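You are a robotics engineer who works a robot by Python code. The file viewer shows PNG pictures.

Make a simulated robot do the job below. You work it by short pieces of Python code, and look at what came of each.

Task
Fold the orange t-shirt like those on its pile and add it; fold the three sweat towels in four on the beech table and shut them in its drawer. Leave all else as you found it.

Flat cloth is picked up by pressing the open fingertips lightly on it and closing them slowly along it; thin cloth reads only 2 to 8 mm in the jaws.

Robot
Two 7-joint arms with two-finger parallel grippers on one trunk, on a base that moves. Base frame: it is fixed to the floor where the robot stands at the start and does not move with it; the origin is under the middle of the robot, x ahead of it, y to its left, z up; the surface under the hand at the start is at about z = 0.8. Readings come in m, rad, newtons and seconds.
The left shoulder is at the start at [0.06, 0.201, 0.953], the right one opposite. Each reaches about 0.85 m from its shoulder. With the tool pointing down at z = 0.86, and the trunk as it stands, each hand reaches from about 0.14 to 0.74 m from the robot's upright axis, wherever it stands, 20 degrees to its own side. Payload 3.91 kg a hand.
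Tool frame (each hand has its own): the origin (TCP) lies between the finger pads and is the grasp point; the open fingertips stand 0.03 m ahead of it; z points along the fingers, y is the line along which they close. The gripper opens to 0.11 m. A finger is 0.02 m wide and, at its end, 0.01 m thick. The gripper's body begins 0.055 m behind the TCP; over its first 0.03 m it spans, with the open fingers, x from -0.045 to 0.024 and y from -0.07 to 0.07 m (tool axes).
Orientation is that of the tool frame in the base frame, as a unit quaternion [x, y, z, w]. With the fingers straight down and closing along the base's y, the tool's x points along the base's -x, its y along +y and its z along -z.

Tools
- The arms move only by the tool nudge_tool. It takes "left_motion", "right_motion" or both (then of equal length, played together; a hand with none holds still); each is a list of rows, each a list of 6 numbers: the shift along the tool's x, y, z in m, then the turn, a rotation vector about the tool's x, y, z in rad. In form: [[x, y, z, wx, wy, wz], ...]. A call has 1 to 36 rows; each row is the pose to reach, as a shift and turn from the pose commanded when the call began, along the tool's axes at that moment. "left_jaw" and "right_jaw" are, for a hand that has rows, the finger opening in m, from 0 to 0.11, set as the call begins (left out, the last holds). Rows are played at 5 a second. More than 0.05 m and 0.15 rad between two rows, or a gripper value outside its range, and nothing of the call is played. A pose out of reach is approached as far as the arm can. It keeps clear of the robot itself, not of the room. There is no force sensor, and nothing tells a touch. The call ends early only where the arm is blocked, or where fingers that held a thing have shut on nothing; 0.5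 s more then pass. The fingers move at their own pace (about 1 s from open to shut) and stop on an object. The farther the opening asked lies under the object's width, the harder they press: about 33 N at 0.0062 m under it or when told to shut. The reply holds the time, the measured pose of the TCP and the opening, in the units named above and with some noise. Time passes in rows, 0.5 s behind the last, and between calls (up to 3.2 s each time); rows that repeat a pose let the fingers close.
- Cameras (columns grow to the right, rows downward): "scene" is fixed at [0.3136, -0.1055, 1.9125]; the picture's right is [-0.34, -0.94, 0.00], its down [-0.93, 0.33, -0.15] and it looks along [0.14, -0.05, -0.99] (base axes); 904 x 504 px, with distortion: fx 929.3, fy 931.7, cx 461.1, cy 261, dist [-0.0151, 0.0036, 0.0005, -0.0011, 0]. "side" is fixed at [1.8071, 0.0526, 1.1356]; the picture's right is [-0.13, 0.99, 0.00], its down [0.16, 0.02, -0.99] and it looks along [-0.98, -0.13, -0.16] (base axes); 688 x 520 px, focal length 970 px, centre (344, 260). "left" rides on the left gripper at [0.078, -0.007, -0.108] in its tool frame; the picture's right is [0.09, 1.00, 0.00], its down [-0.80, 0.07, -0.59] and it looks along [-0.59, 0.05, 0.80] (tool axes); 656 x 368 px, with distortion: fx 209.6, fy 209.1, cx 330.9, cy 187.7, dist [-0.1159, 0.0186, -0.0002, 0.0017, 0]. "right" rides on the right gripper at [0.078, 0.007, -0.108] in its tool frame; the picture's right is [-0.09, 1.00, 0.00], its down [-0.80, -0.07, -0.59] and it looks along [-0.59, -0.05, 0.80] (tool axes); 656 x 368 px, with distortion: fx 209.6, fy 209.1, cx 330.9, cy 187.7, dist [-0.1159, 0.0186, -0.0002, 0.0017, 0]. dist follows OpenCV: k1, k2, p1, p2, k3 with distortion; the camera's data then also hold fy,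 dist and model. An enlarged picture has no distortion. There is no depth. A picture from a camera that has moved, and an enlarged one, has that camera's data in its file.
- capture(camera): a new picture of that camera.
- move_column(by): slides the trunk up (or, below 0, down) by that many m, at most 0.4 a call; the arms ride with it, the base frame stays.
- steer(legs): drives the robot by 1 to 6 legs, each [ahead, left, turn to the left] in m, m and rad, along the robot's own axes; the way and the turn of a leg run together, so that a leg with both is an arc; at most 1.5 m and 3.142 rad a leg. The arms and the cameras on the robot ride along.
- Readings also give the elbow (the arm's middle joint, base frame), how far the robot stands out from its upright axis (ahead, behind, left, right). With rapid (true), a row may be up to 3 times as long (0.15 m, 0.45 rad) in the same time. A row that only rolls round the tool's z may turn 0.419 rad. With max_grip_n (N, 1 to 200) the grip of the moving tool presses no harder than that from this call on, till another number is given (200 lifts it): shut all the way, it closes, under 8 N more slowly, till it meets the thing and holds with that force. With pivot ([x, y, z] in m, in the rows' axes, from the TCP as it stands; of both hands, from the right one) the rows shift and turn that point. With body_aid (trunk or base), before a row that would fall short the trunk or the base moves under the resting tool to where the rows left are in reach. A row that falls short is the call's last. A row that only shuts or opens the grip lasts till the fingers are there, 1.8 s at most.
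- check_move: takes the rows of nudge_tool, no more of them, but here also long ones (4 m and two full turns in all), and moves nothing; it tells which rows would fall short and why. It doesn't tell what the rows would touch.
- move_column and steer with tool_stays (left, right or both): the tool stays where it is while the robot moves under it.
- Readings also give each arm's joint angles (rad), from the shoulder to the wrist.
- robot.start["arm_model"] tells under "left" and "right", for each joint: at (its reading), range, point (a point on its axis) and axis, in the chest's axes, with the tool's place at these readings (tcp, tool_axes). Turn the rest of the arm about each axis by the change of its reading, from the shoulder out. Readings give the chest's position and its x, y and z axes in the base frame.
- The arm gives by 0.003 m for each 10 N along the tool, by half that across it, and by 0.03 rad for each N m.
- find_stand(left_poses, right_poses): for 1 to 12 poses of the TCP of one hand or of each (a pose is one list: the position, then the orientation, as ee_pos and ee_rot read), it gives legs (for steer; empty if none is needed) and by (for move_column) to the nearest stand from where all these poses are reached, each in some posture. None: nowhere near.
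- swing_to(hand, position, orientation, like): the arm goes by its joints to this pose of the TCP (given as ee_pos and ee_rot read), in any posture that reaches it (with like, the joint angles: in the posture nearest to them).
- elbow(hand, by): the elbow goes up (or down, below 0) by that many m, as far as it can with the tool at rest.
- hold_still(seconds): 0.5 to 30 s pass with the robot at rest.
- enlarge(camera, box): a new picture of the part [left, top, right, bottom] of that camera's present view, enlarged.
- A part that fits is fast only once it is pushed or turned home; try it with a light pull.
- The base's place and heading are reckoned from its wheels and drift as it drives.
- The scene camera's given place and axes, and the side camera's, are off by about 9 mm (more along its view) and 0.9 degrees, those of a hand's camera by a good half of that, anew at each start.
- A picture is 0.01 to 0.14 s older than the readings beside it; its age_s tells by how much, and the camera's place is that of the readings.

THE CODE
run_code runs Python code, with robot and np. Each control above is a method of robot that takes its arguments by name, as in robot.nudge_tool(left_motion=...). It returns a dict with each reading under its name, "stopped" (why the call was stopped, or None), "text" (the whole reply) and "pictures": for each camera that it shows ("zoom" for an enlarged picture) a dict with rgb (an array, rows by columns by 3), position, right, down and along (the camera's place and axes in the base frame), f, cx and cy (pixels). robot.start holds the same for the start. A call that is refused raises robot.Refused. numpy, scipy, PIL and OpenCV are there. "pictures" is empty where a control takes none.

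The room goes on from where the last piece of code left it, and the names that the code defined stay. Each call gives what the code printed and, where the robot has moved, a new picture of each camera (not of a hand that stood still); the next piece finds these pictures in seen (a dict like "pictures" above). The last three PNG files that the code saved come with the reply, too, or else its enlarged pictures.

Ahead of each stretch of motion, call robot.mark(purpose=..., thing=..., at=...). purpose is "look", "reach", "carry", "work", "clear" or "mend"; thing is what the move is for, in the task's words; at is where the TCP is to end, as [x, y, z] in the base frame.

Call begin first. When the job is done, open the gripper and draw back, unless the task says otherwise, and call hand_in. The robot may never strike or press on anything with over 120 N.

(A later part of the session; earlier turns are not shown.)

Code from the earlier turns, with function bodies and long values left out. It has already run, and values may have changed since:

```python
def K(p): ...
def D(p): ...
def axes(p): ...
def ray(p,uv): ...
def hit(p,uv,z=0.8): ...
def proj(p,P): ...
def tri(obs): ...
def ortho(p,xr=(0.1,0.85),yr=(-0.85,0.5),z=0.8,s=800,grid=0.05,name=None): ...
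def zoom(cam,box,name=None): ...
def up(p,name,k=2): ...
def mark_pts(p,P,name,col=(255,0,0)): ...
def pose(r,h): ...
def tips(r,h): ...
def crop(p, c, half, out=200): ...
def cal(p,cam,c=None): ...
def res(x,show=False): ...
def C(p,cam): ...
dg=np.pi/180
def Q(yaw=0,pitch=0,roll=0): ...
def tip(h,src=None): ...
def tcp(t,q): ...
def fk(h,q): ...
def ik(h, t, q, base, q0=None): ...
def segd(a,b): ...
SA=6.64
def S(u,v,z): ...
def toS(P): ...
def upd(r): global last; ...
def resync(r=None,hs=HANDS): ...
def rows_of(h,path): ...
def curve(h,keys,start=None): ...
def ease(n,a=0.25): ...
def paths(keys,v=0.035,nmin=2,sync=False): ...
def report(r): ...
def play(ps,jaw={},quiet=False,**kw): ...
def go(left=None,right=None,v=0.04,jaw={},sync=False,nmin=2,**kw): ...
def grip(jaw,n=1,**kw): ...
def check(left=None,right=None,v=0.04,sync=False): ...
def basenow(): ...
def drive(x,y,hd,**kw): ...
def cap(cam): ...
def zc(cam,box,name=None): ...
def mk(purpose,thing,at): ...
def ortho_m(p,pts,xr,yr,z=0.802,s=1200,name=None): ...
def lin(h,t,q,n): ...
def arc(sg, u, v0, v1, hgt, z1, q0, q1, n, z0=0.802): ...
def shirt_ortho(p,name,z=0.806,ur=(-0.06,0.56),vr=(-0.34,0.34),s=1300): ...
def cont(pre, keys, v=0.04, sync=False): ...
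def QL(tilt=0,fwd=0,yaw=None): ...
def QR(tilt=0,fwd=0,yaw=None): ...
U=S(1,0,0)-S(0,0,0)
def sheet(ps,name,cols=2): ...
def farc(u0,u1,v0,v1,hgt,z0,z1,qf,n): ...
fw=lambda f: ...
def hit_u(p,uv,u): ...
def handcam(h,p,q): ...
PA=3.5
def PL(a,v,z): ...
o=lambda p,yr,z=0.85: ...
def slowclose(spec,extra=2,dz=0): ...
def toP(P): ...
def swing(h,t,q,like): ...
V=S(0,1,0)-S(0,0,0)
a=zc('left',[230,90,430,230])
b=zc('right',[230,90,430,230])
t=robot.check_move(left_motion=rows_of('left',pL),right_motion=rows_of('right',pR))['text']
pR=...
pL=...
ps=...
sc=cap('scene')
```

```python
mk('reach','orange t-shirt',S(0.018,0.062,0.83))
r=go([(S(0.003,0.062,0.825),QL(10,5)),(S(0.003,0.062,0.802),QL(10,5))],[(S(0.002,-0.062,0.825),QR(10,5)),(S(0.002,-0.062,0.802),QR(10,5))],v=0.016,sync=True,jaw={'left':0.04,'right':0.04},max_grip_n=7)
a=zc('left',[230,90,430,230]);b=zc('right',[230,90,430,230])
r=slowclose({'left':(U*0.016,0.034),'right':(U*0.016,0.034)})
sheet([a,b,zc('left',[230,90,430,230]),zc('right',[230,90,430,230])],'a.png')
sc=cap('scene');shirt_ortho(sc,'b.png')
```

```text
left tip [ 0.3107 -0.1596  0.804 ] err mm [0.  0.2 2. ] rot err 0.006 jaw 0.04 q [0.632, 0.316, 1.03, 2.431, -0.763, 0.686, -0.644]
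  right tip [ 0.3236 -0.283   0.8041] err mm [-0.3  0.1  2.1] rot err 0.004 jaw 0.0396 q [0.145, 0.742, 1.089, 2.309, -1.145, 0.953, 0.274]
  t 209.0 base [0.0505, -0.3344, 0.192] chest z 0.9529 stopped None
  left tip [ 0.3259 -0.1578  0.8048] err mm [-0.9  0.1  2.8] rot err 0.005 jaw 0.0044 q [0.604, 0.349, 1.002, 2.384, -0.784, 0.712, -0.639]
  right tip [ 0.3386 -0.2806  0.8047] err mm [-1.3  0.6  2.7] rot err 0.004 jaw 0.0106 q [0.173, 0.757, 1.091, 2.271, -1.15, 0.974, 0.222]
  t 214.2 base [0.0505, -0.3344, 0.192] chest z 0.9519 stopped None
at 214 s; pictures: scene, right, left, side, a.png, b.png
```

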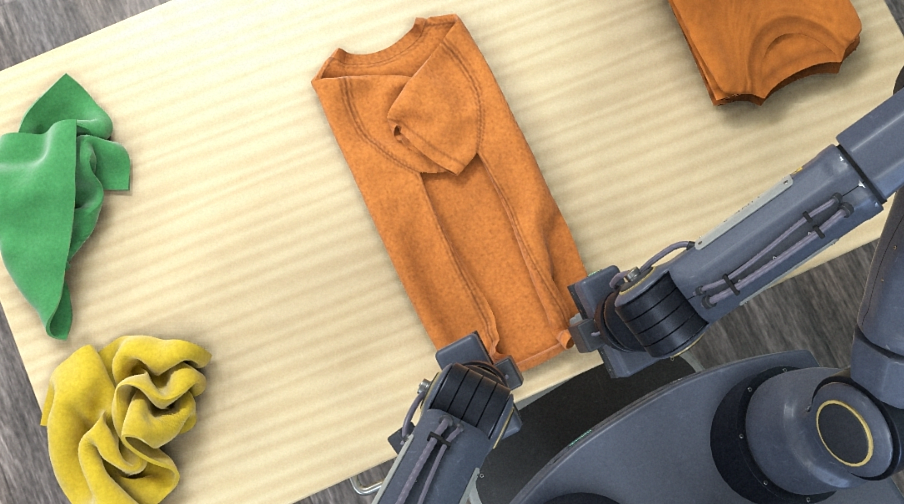

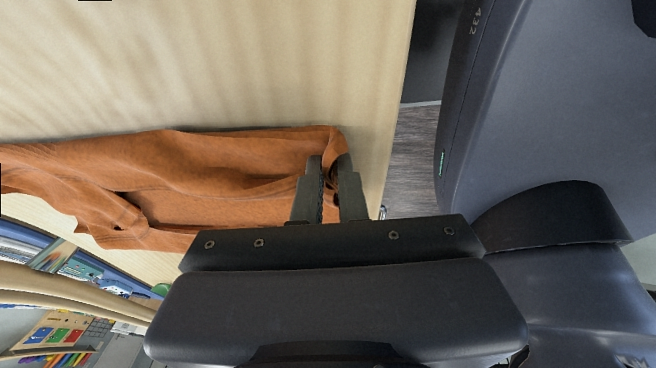

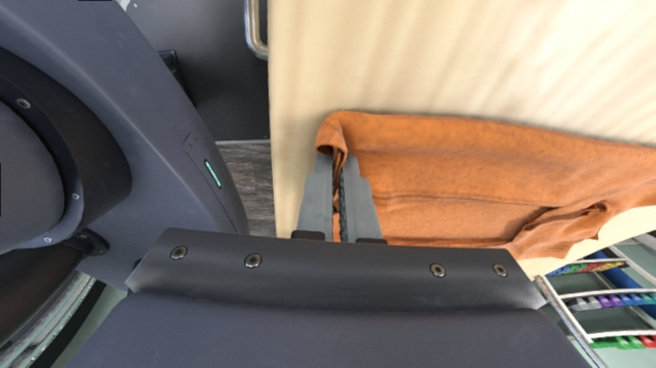

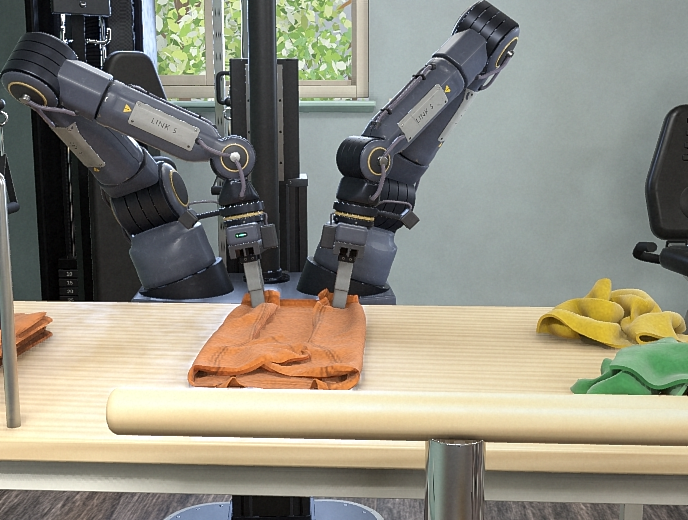

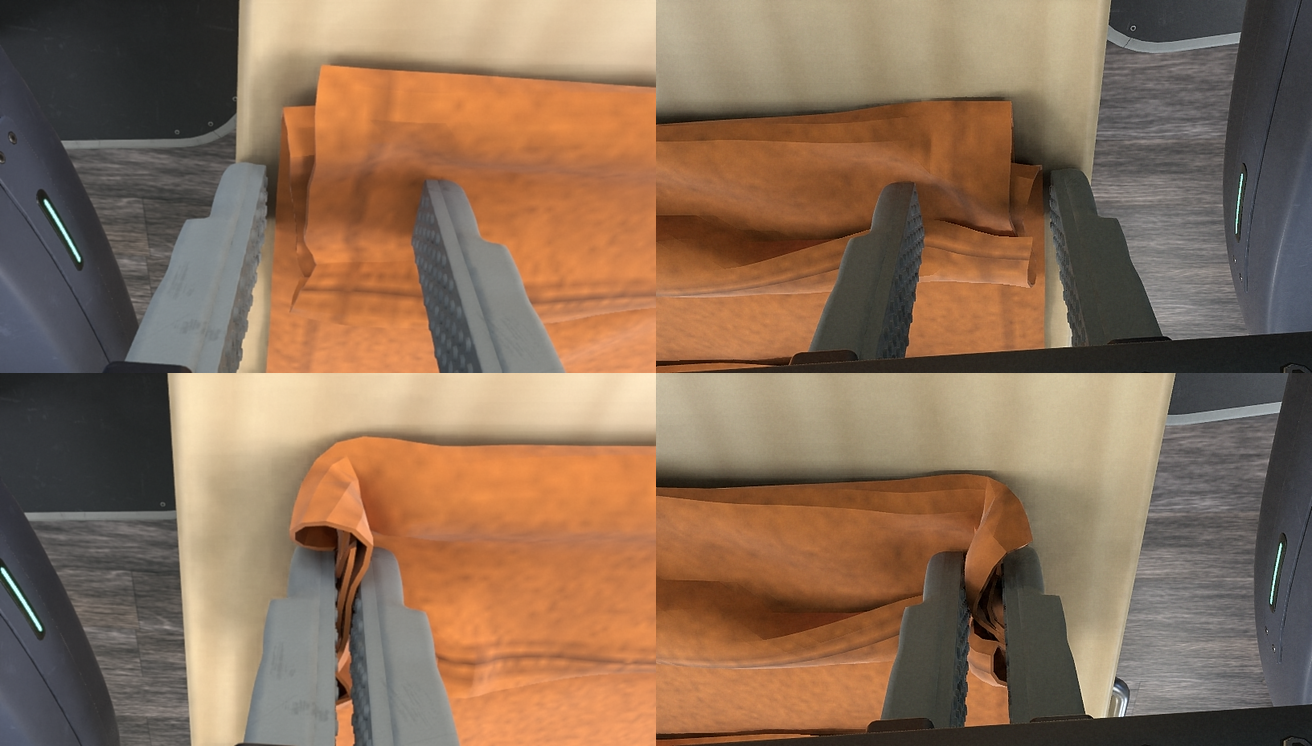

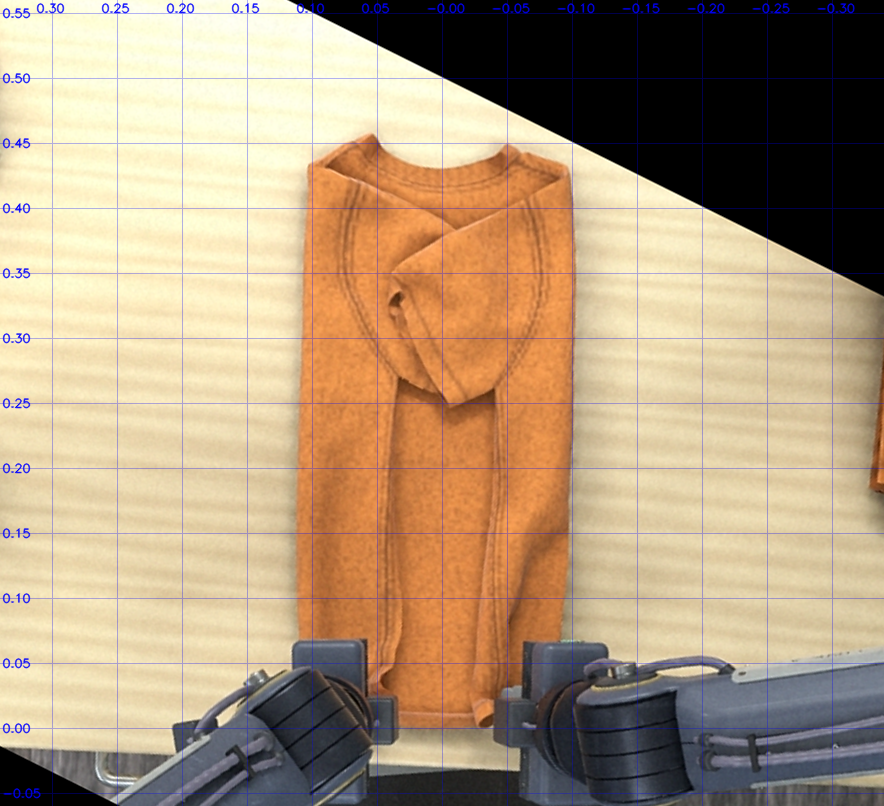

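```python
fw=lambda f: np.interp(f,[0,0.35,0.55,0.82,1],[5,-8,-6,13,15])
pL=farc(0.019,0.456,0.062,0.058,0.165,0.804,0.830,lambda f:QL(10,fw(f)),23)
pR=farc(0.018,0.455,-0.062,-0.066,0.165,0.804,0.830,lambda f:QR(10,fw(f)),23)
t=robot.check_move(left_motion=rows_of('left',pL),right_motion=rows_of('right',pR))['text'];print(t)
if t.startswith('every'):
    mk('work','orange t-shirt',S(0.45,0.058,0.86))
    r=play({'left':pL,'right':pR},{'left':0,'right':0},max_grip_n=20)
    sc=cap('scene');shirt_ortho(sc,'a.png')
    sheet([zc('left',[40,40,480,230]),zc('right',[180,40,620,230])],'b.png')
```

```text
every row is in reach
  left tip [ 0.762  -0.1114  0.8308] err mm [ 0.9 -0.1  0.9] rot err 0.005 jaw 0.004 q [-0.009, 1.29, 0.78, 0.473, -0.977, 1.323, -1.299]
  right tip [ 0.7747 -0.2346  0.8298] err mm [ 0.4  0.1 -0.1] rot err 0.005 jaw 0.0055 q [-0.037, 1.325, 0.948, 0.553, -1.218, 1.332, -0.993]
  t 219.4 base [0.0505, -0.3344, 0.192] chest z 0.9515 stopped None
at 220 s; pictures: scene, right, left, side, a.png, b.png
```

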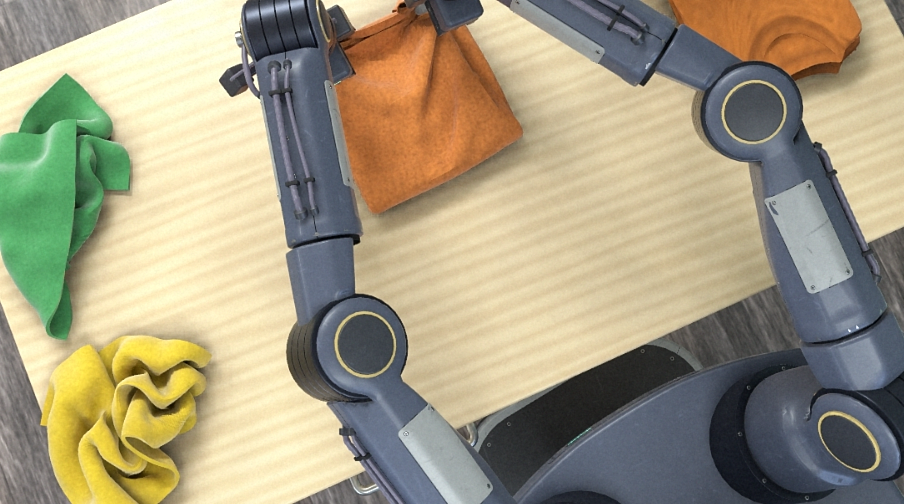

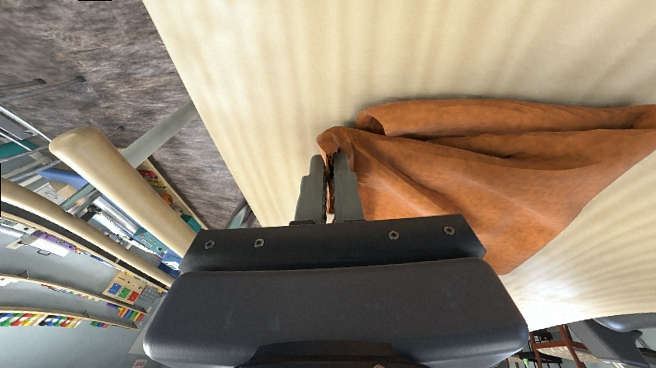

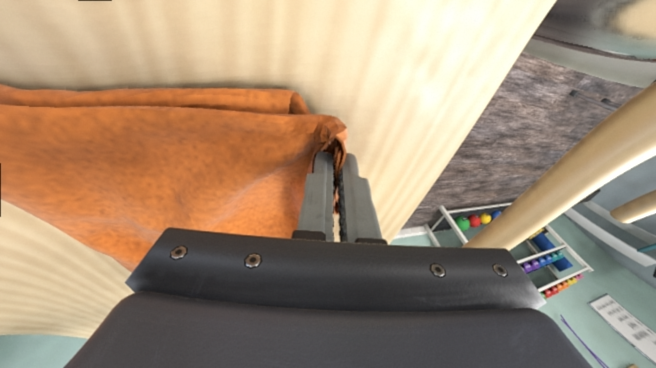

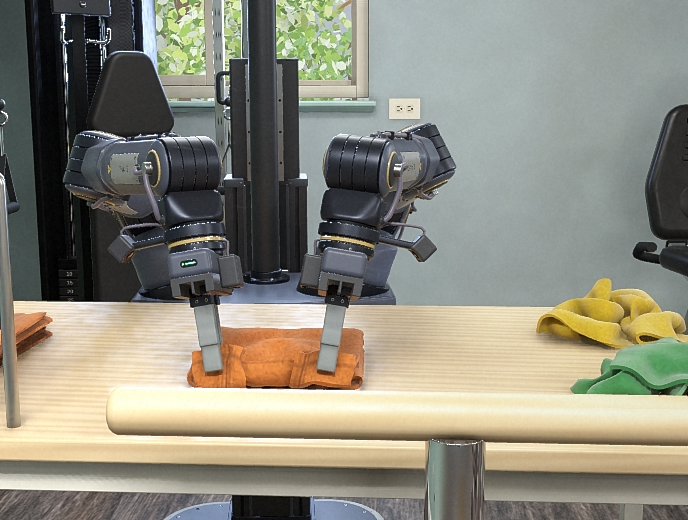

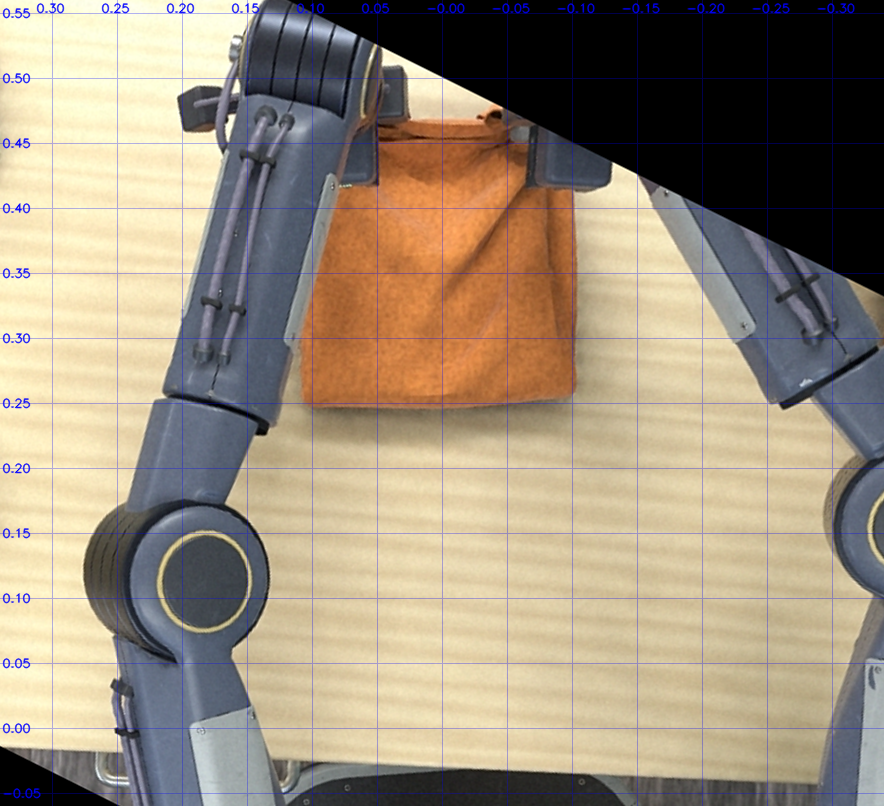

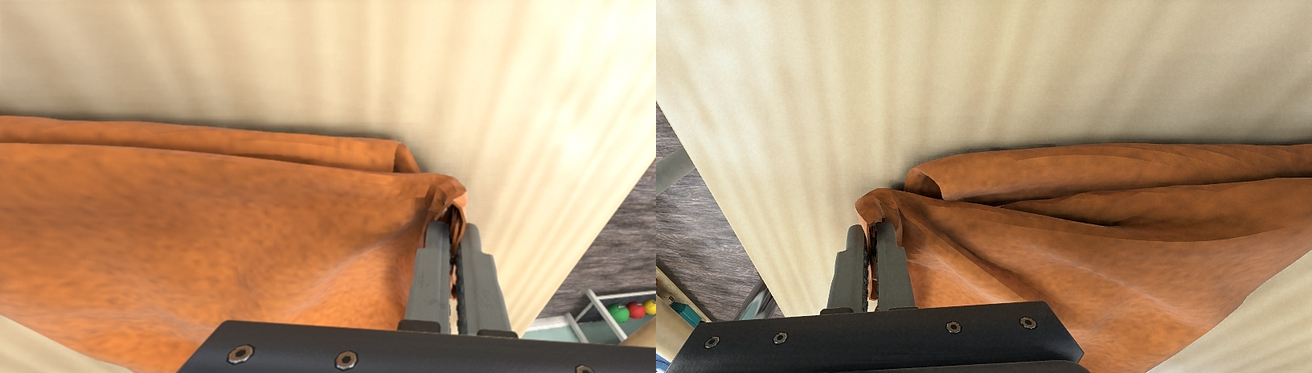

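```python
mk('clear','orange t-shirt',S(0.27,0.06,0.89))
seq=[(0.456,0.831,15),(0.458,0.832,15),(0.465,0.832,16),(0.478,0.829,20),(0.492,0.826,24),(0.502,0.828,27),(0.503,0.842,28),(0.49,0.865,25)]
pre={'left':[(S(u,0.058,z),QL(10,f)) for u,z,f in seq],'right':[(S(u,-0.066,z),QR(10,f)) for u,z,f in seq]}
ps=cont(pre,{'left':[(S(0.42,0.06,0.89),QL(10,15)),(S(0.272,0.064,0.875),QL(10,10))],'right':[(S(0.42,-0.066,0.89),QR(10,15)),(S(0.272,-0.068,0.875),QR(10,10))]},sync=True)
t=robot.check_move(left_motion=rows_of('left',ps['left']),right_motion=rows_of('right',ps['right']))['text'];print(t)
if t.startswith('every'):
    r=play(ps,{'left':0.036,'right':0.036},max_grip_n=200)
    sc=cap('scene');shirt_ortho(sc,'a.png')
    shirt_ortho(cap('left'),'b.png',z=0.815,ur=(0.2,0.53),vr=(-0.14,0.14),s=1600);shirt_ortho(cap('right'),'c.png',z=0.815,ur=(0.2,0.53),vr=(-0.14,0.14),s=1600)
```

```text
every row is in reach
  left tip [ 0.5777 -0.1266  0.8761] err mm [-0.2  0.1  1. ] rot err 0.007 jaw 0.0361 q [0.321, 0.78, 0.888, 1.471, -0.878, 1.166, -0.901]
  right tip [ 0.5932 -0.2576  0.8749] err mm [ 0.4  0.  -0.1] rot err 0.005 jaw 0.0363 q [0.216, 0.942, 1.056, 1.459, -1.114, 1.281, -0.494]
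  t 223.4 base [0.0505, -0.3344, 0.192] chest z 0.9526 stopped None
at 223 s; pictures: scene, right, left, side, a.png, b.png, c.png
```

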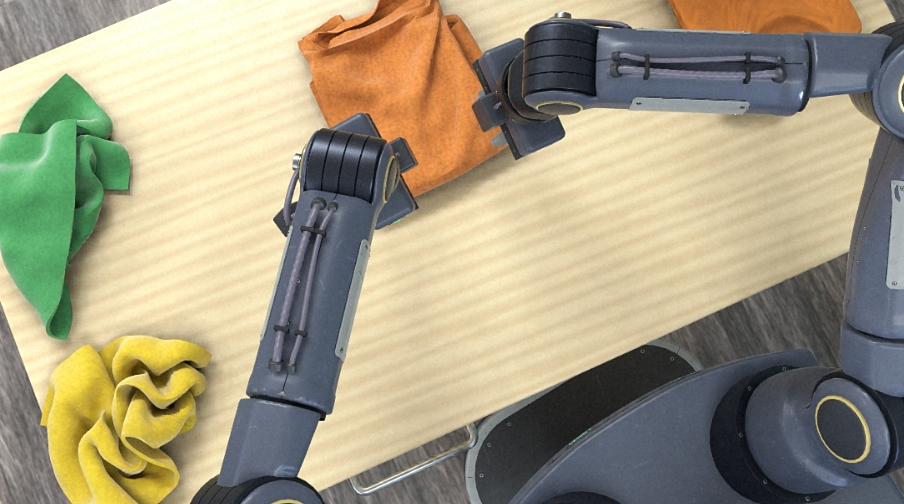

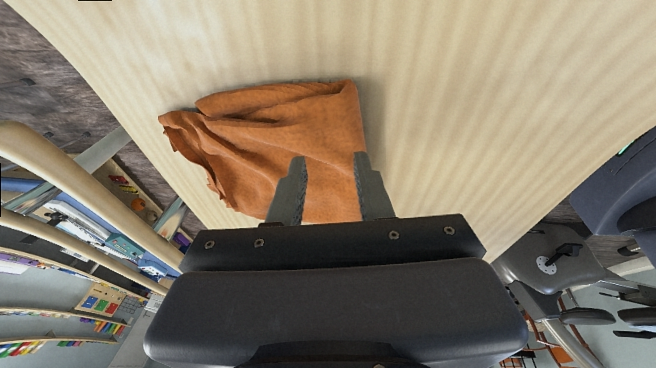

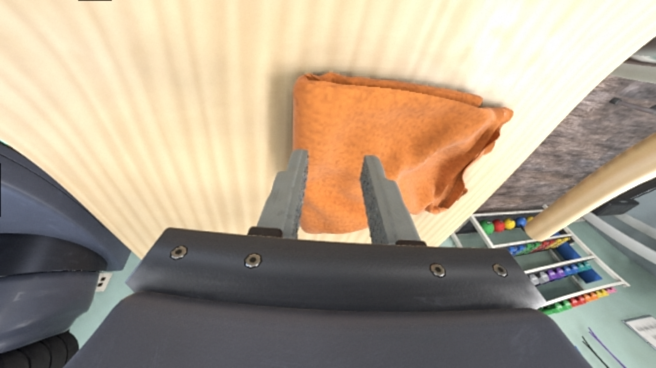

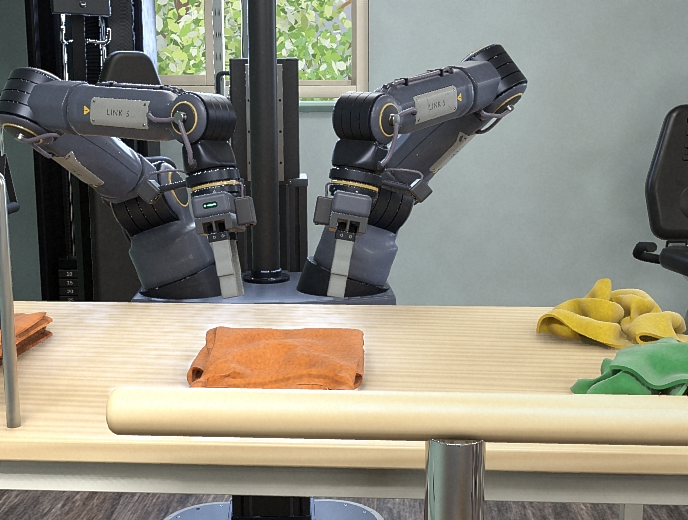

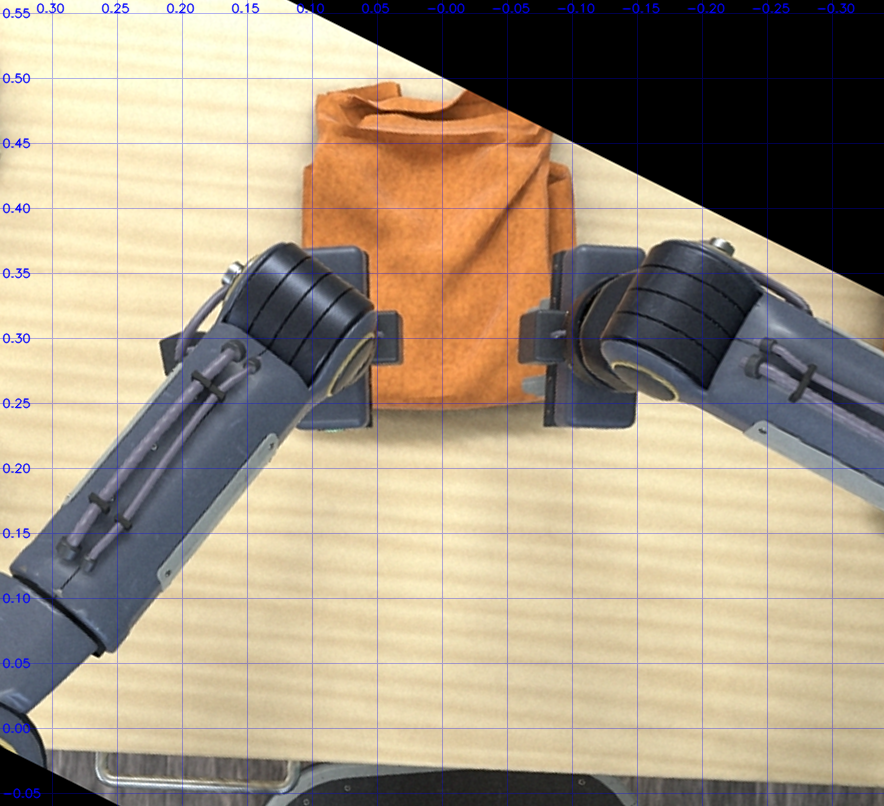

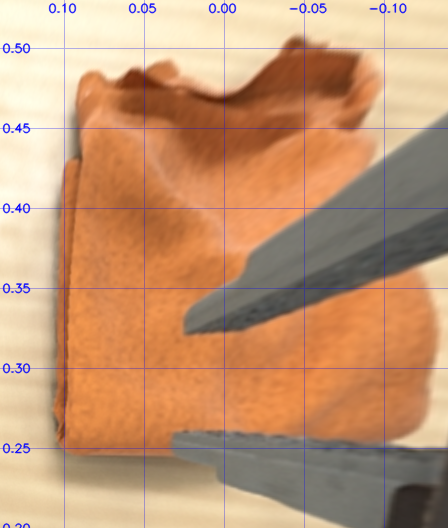

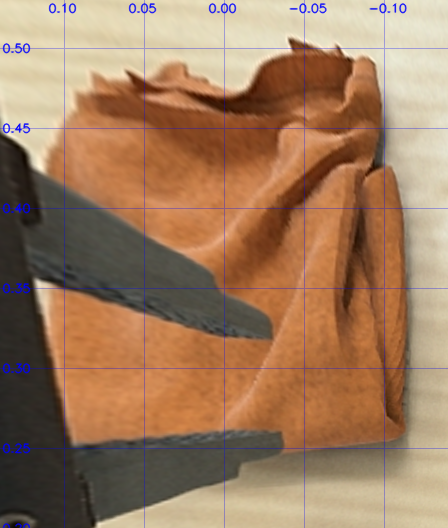

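```python
mk('reach','orange t-shirt',S(0.28,0.062,0.835))
r=go([(S(0.266,0.062,0.84),QL(10,10)),(S(0.266,0.062,0.806),QL(10,10))],[(S(0.269,-0.068,0.84),QR(10,10)),(S(0.269,-0.068,0.806),QR(10,10))],v=0.02,sync=True,jaw={'left':0.05,'right':0.05})
a=zc('left',[230,90,430,230]);b=zc('right',[230,90,430,230])
d=U*0.015+[0,0,-0.003]
r=slowclose({'left':(d,0.036),'right':(d,0.036)})
sheet([a,b,zc('left',[230,90,430,230]),zc('right',[230,90,430,230])],'a.png')
```

```text
left tip [ 0.5717 -0.1294  0.8077] err mm [-0.2 -0.1  1.7] rot err 0.002 jaw 0.0499 q [0.337, 0.855, 0.806, 1.567, -0.962, 1.012, -0.843]
  right tip [ 0.59   -0.258   0.8077] err mm [ 0.1 -0.   1.7] rot err 0.004 jaw 0.0504 q [0.251, 1.023, 0.984, 1.546, -1.215, 1.15, -0.428]
  t 224.9 base [0.0505, -0.3344, 0.192] chest z 0.9529 stopped None
  left tip [ 0.5859 -0.1278  0.8078] err mm [-0.9 -0.1  4.8] rot err 0.004 jaw 0.0108 q [0.328, 0.895, 0.82, 1.503, -0.976, 1.042, -0.867]
  right tip [ 0.6033 -0.2553  0.8073] err mm [-1.6  1.   4.3] rot err 0.006 jaw 0.0119 q [0.232, 1.044, 0.969, 1.487, -1.21, 1.157, -0.466]
  t 230.4 base [0.0505, -0.3344, 0.192] chest z 0.953 stopped None
at 230 s; pictures: scene, right, left, side, a.png
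```

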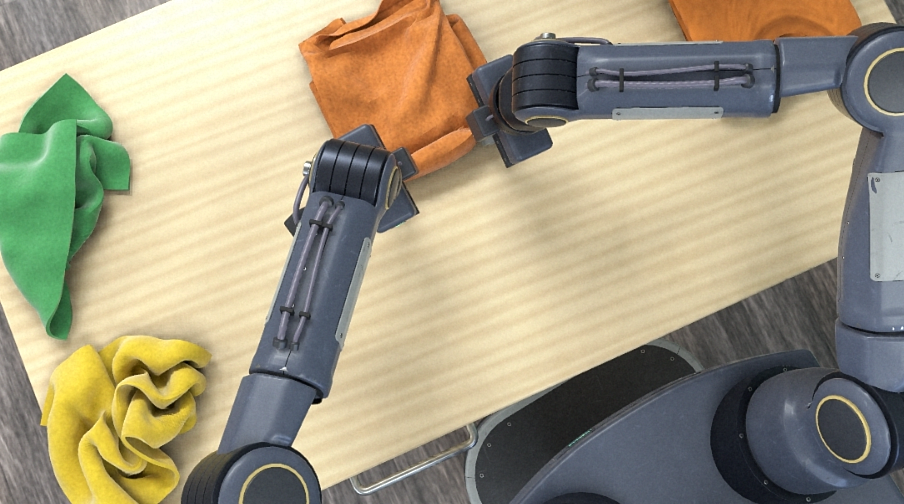

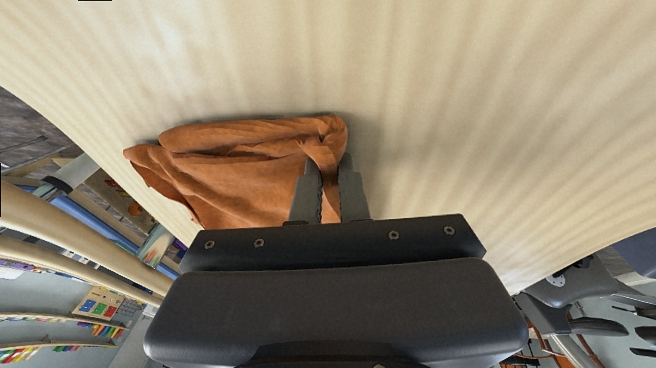

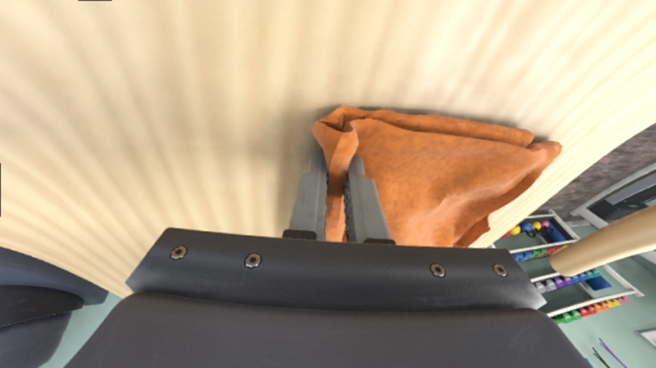

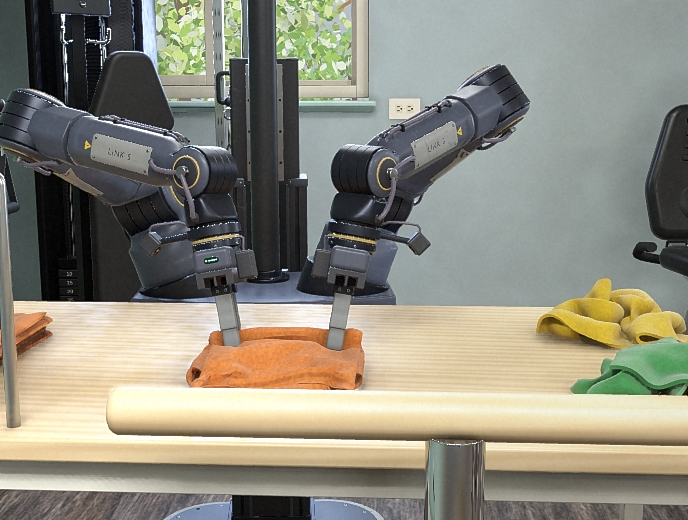

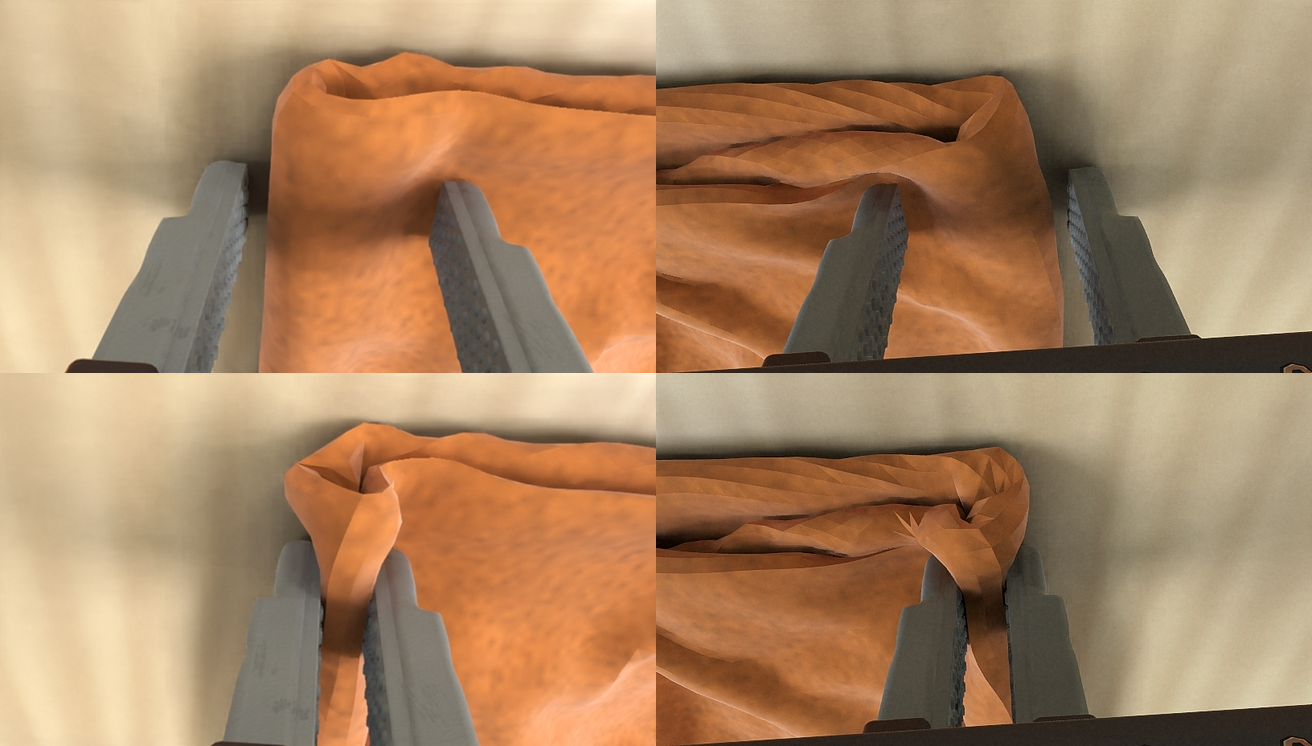

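```python
mk('carry','orange t-shirt',S(0.23,0.062,1.14))
r=grip({'left':0,'right':0},max_grip_n=30,quiet=True)
kl=[(S(0.295,0.062,0.87),QL(10,10)),(S(0.31,0.062,0.99),QL(10,8)),(S(0.24,0.062,1.105),QL(10,8))]
kr=[(S(0.297,-0.068,0.87),QR(10,10)),(S(0.31,-0.068,0.99),QR(10,8)),(S(0.24,-0.068,1.105),QR(10,8))]
r=go(kl,kr,v=0.025,sync=True)
ps_=zc('side',[130,60,430,330],'a.png')
```

```text
left tip [ 0.5458 -0.1318  1.1063] err mm [-0.3  0.6  1.2] rot err 0.005 jaw 0.0079 q [0.054, 0.613, 0.949, 0.941, -0.712, 1.778, -1.019]
  right tip [ 0.5615 -0.2615  1.1051] err mm [ 0.4 -0.1  0. ] rot err 0.004 jaw 0.0084 q [-0.077, 0.757, 1.148, 0.923, -0.935, 1.831, -0.656]
  t 234.9 base [0.0505, -0.3344, 0.192] chest z 0.9526 stopped None
at 235 s; pictures: scene, right, left, side, a.png
```

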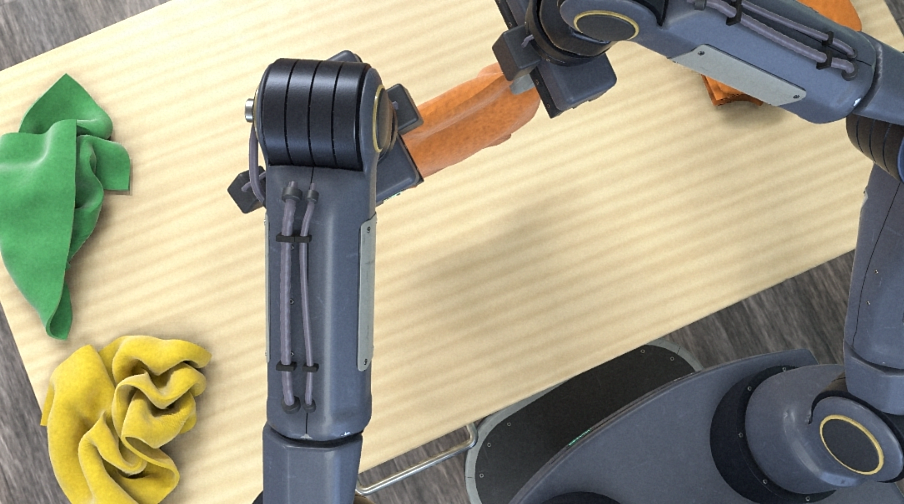

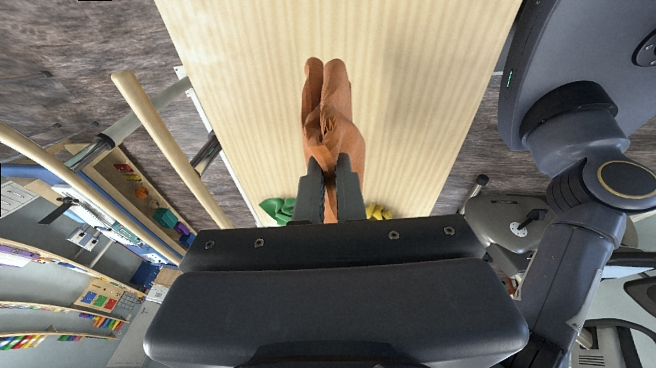

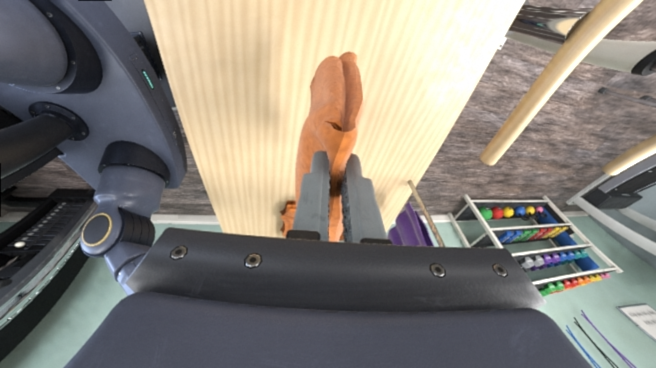

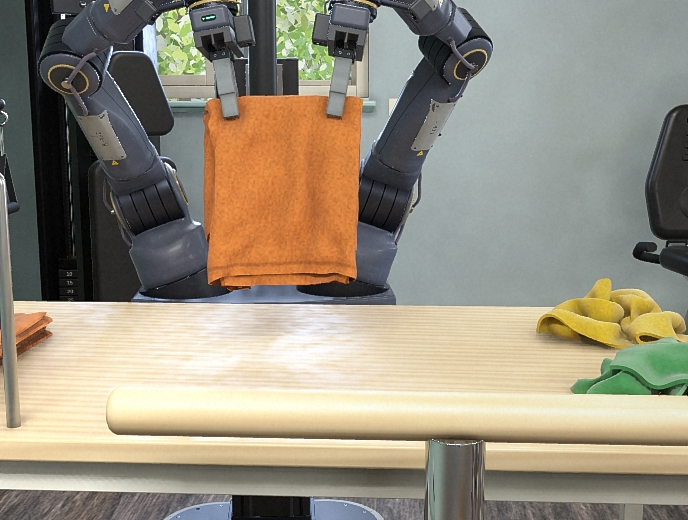

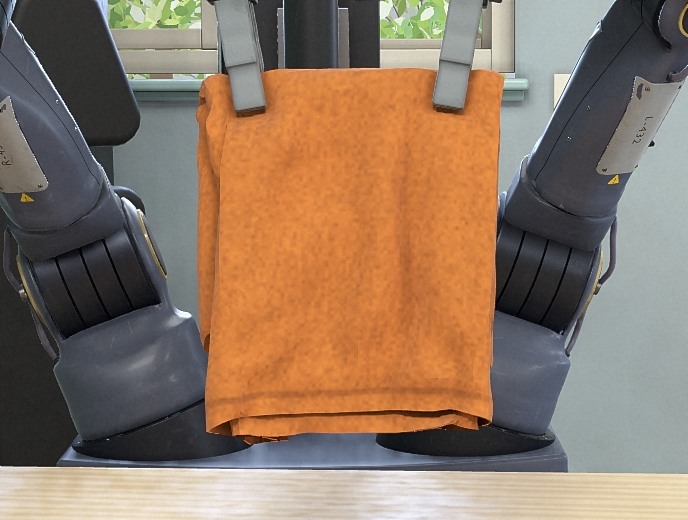

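```python
mk('carry','orange t-shirt',(0.58,-0.55,1.135))
drive(0.064,-0.675,0.064)
pl_=cap('left');pr_=cap('right')
sheet([ortho(pl_,(0.46,0.82),(-0.78,-0.46),z=0.835,s=1800),ortho(pr_,(0.46,0.82),(-0.78,-0.46),z=0.835,s=1800)],'b.png')
zc('side',[0,80,160,380],'a.png')
```

```text
left tip [ 0.5808 -0.5447  1.1058] err mm [0. 0. 0.] rot err 0.000 jaw 0.0079 q [0.054, 0.614, 0.949, 0.941, -0.712, 1.78, -1.019]
  right tip [ 0.5796 -0.6756  1.105 ] err mm [0. 0. 0.] rot err 0.000 jaw 0.0084 q [-0.077, 0.757, 1.147, 0.923, -0.934, 1.831, -0.658]
  t 237.4 base [0.0624, -0.682, 0.058] chest z 0.9526 stopped None
at 238 s; pictures: scene, right, left, side, b.png, a.png
```

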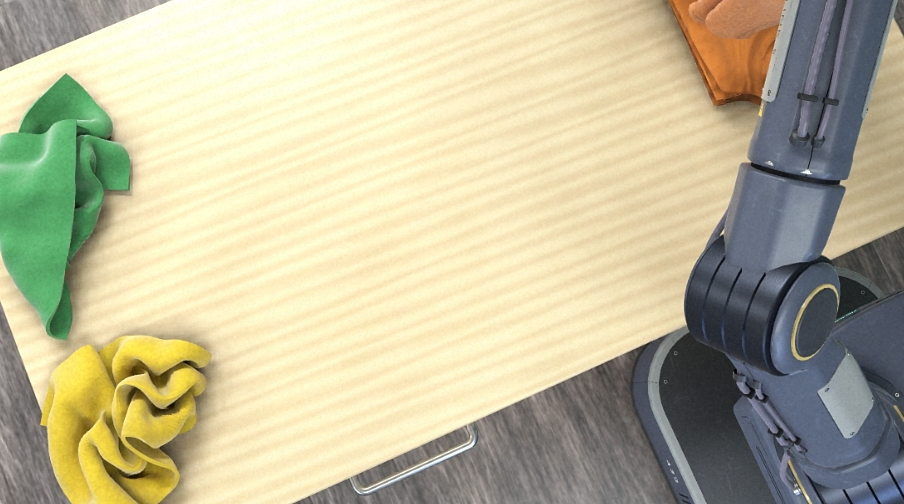

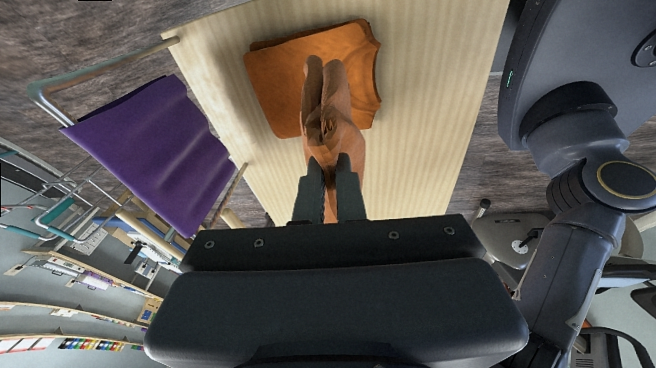

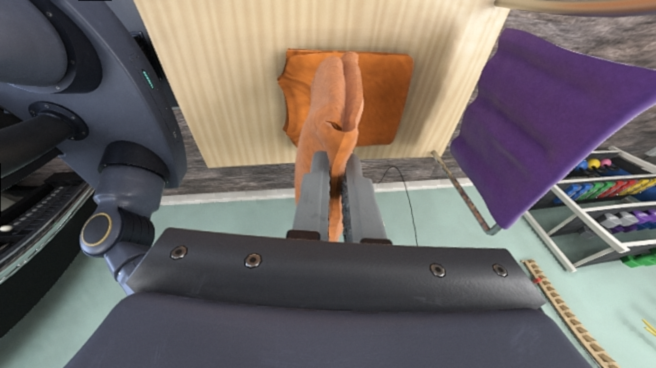

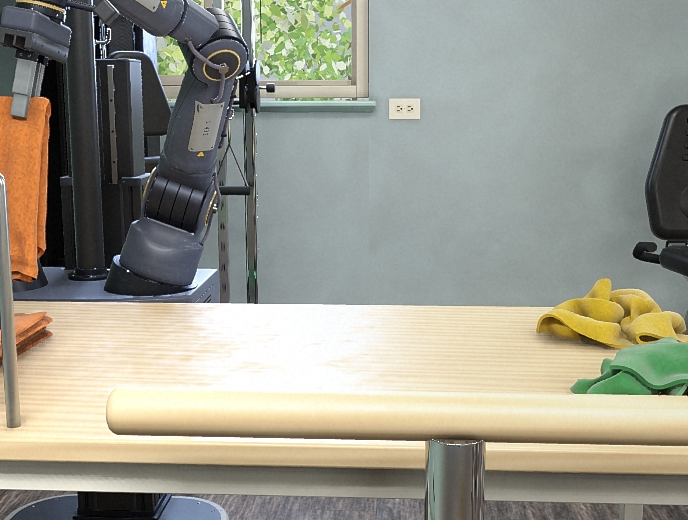

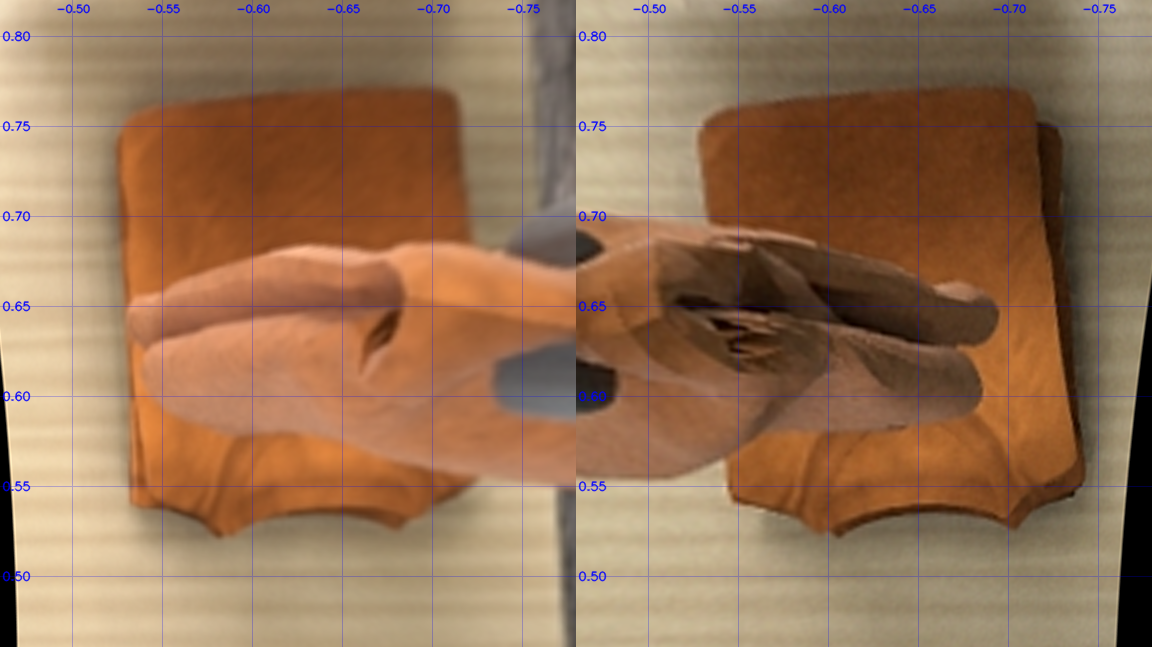

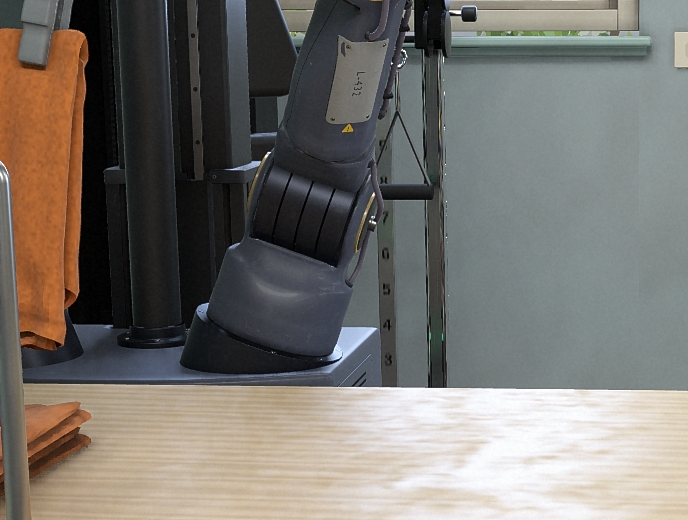

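```python
def PL(a,v,z):
    c,s_=np.cos(PA*dg),np.sin(PA*dg);return np.array([0.526+c*a-s_*v,-0.638+s_*a+c*v,z])
seq=[(-0.022,1.08,0),(-0.012,1.052,-4),(0.033,1.025,-7),(0.083,0.99,-7),(0.123,0.95,-5)]
kl=[(PL(a,0.066,z),QL(10,f,PA)) for a,z,f in seq];kr=[(PL(a,-0.064,z),QR(10,f,PA)) for a,z,f in seq]
check(kl,kr,v=0.02,sync=True)
mk('carry','orange t-shirt',PL(0.18,0.066,0.9))
r=go(kl,kr,v=0.02,sync=True)
pl_=cap('left');pr_=cap('right')
sheet([zc('left',[120,20,480,230]),zc('right',[200,20,560,230])],'a.png')
sheet([ortho(pl_,(0.48,0.82),(-0.78,-0.46),z=0.85,s=1800),ortho(pr_,(0.48,0.82),(-0.78,-0.46),z=0.85,s=1800)],'b.png')
```

```text
20 rows every row is in reach
  left tip [ 0.6446 -0.565   0.9502] err mm [-0.2 -0.4  0.3] rot err 0.005 jaw 0.0079 q [0.021, 0.953, 0.806, 0.829, -0.742, 1.709, -1.028]
  right tip [ 0.6527 -0.6946  0.9498] err mm [ 0.2 -0.2 -0.2] rot err 0.007 jaw 0.0081 q [0.01, 1.063, 1.044, 0.777, -0.946, 1.787, -0.937]
  t 243.0 base [0.0624, -0.6818, 0.058] chest z 0.9531 stopped None
at 243 s; pictures: scene, right, left, side, a.png, b.png
```

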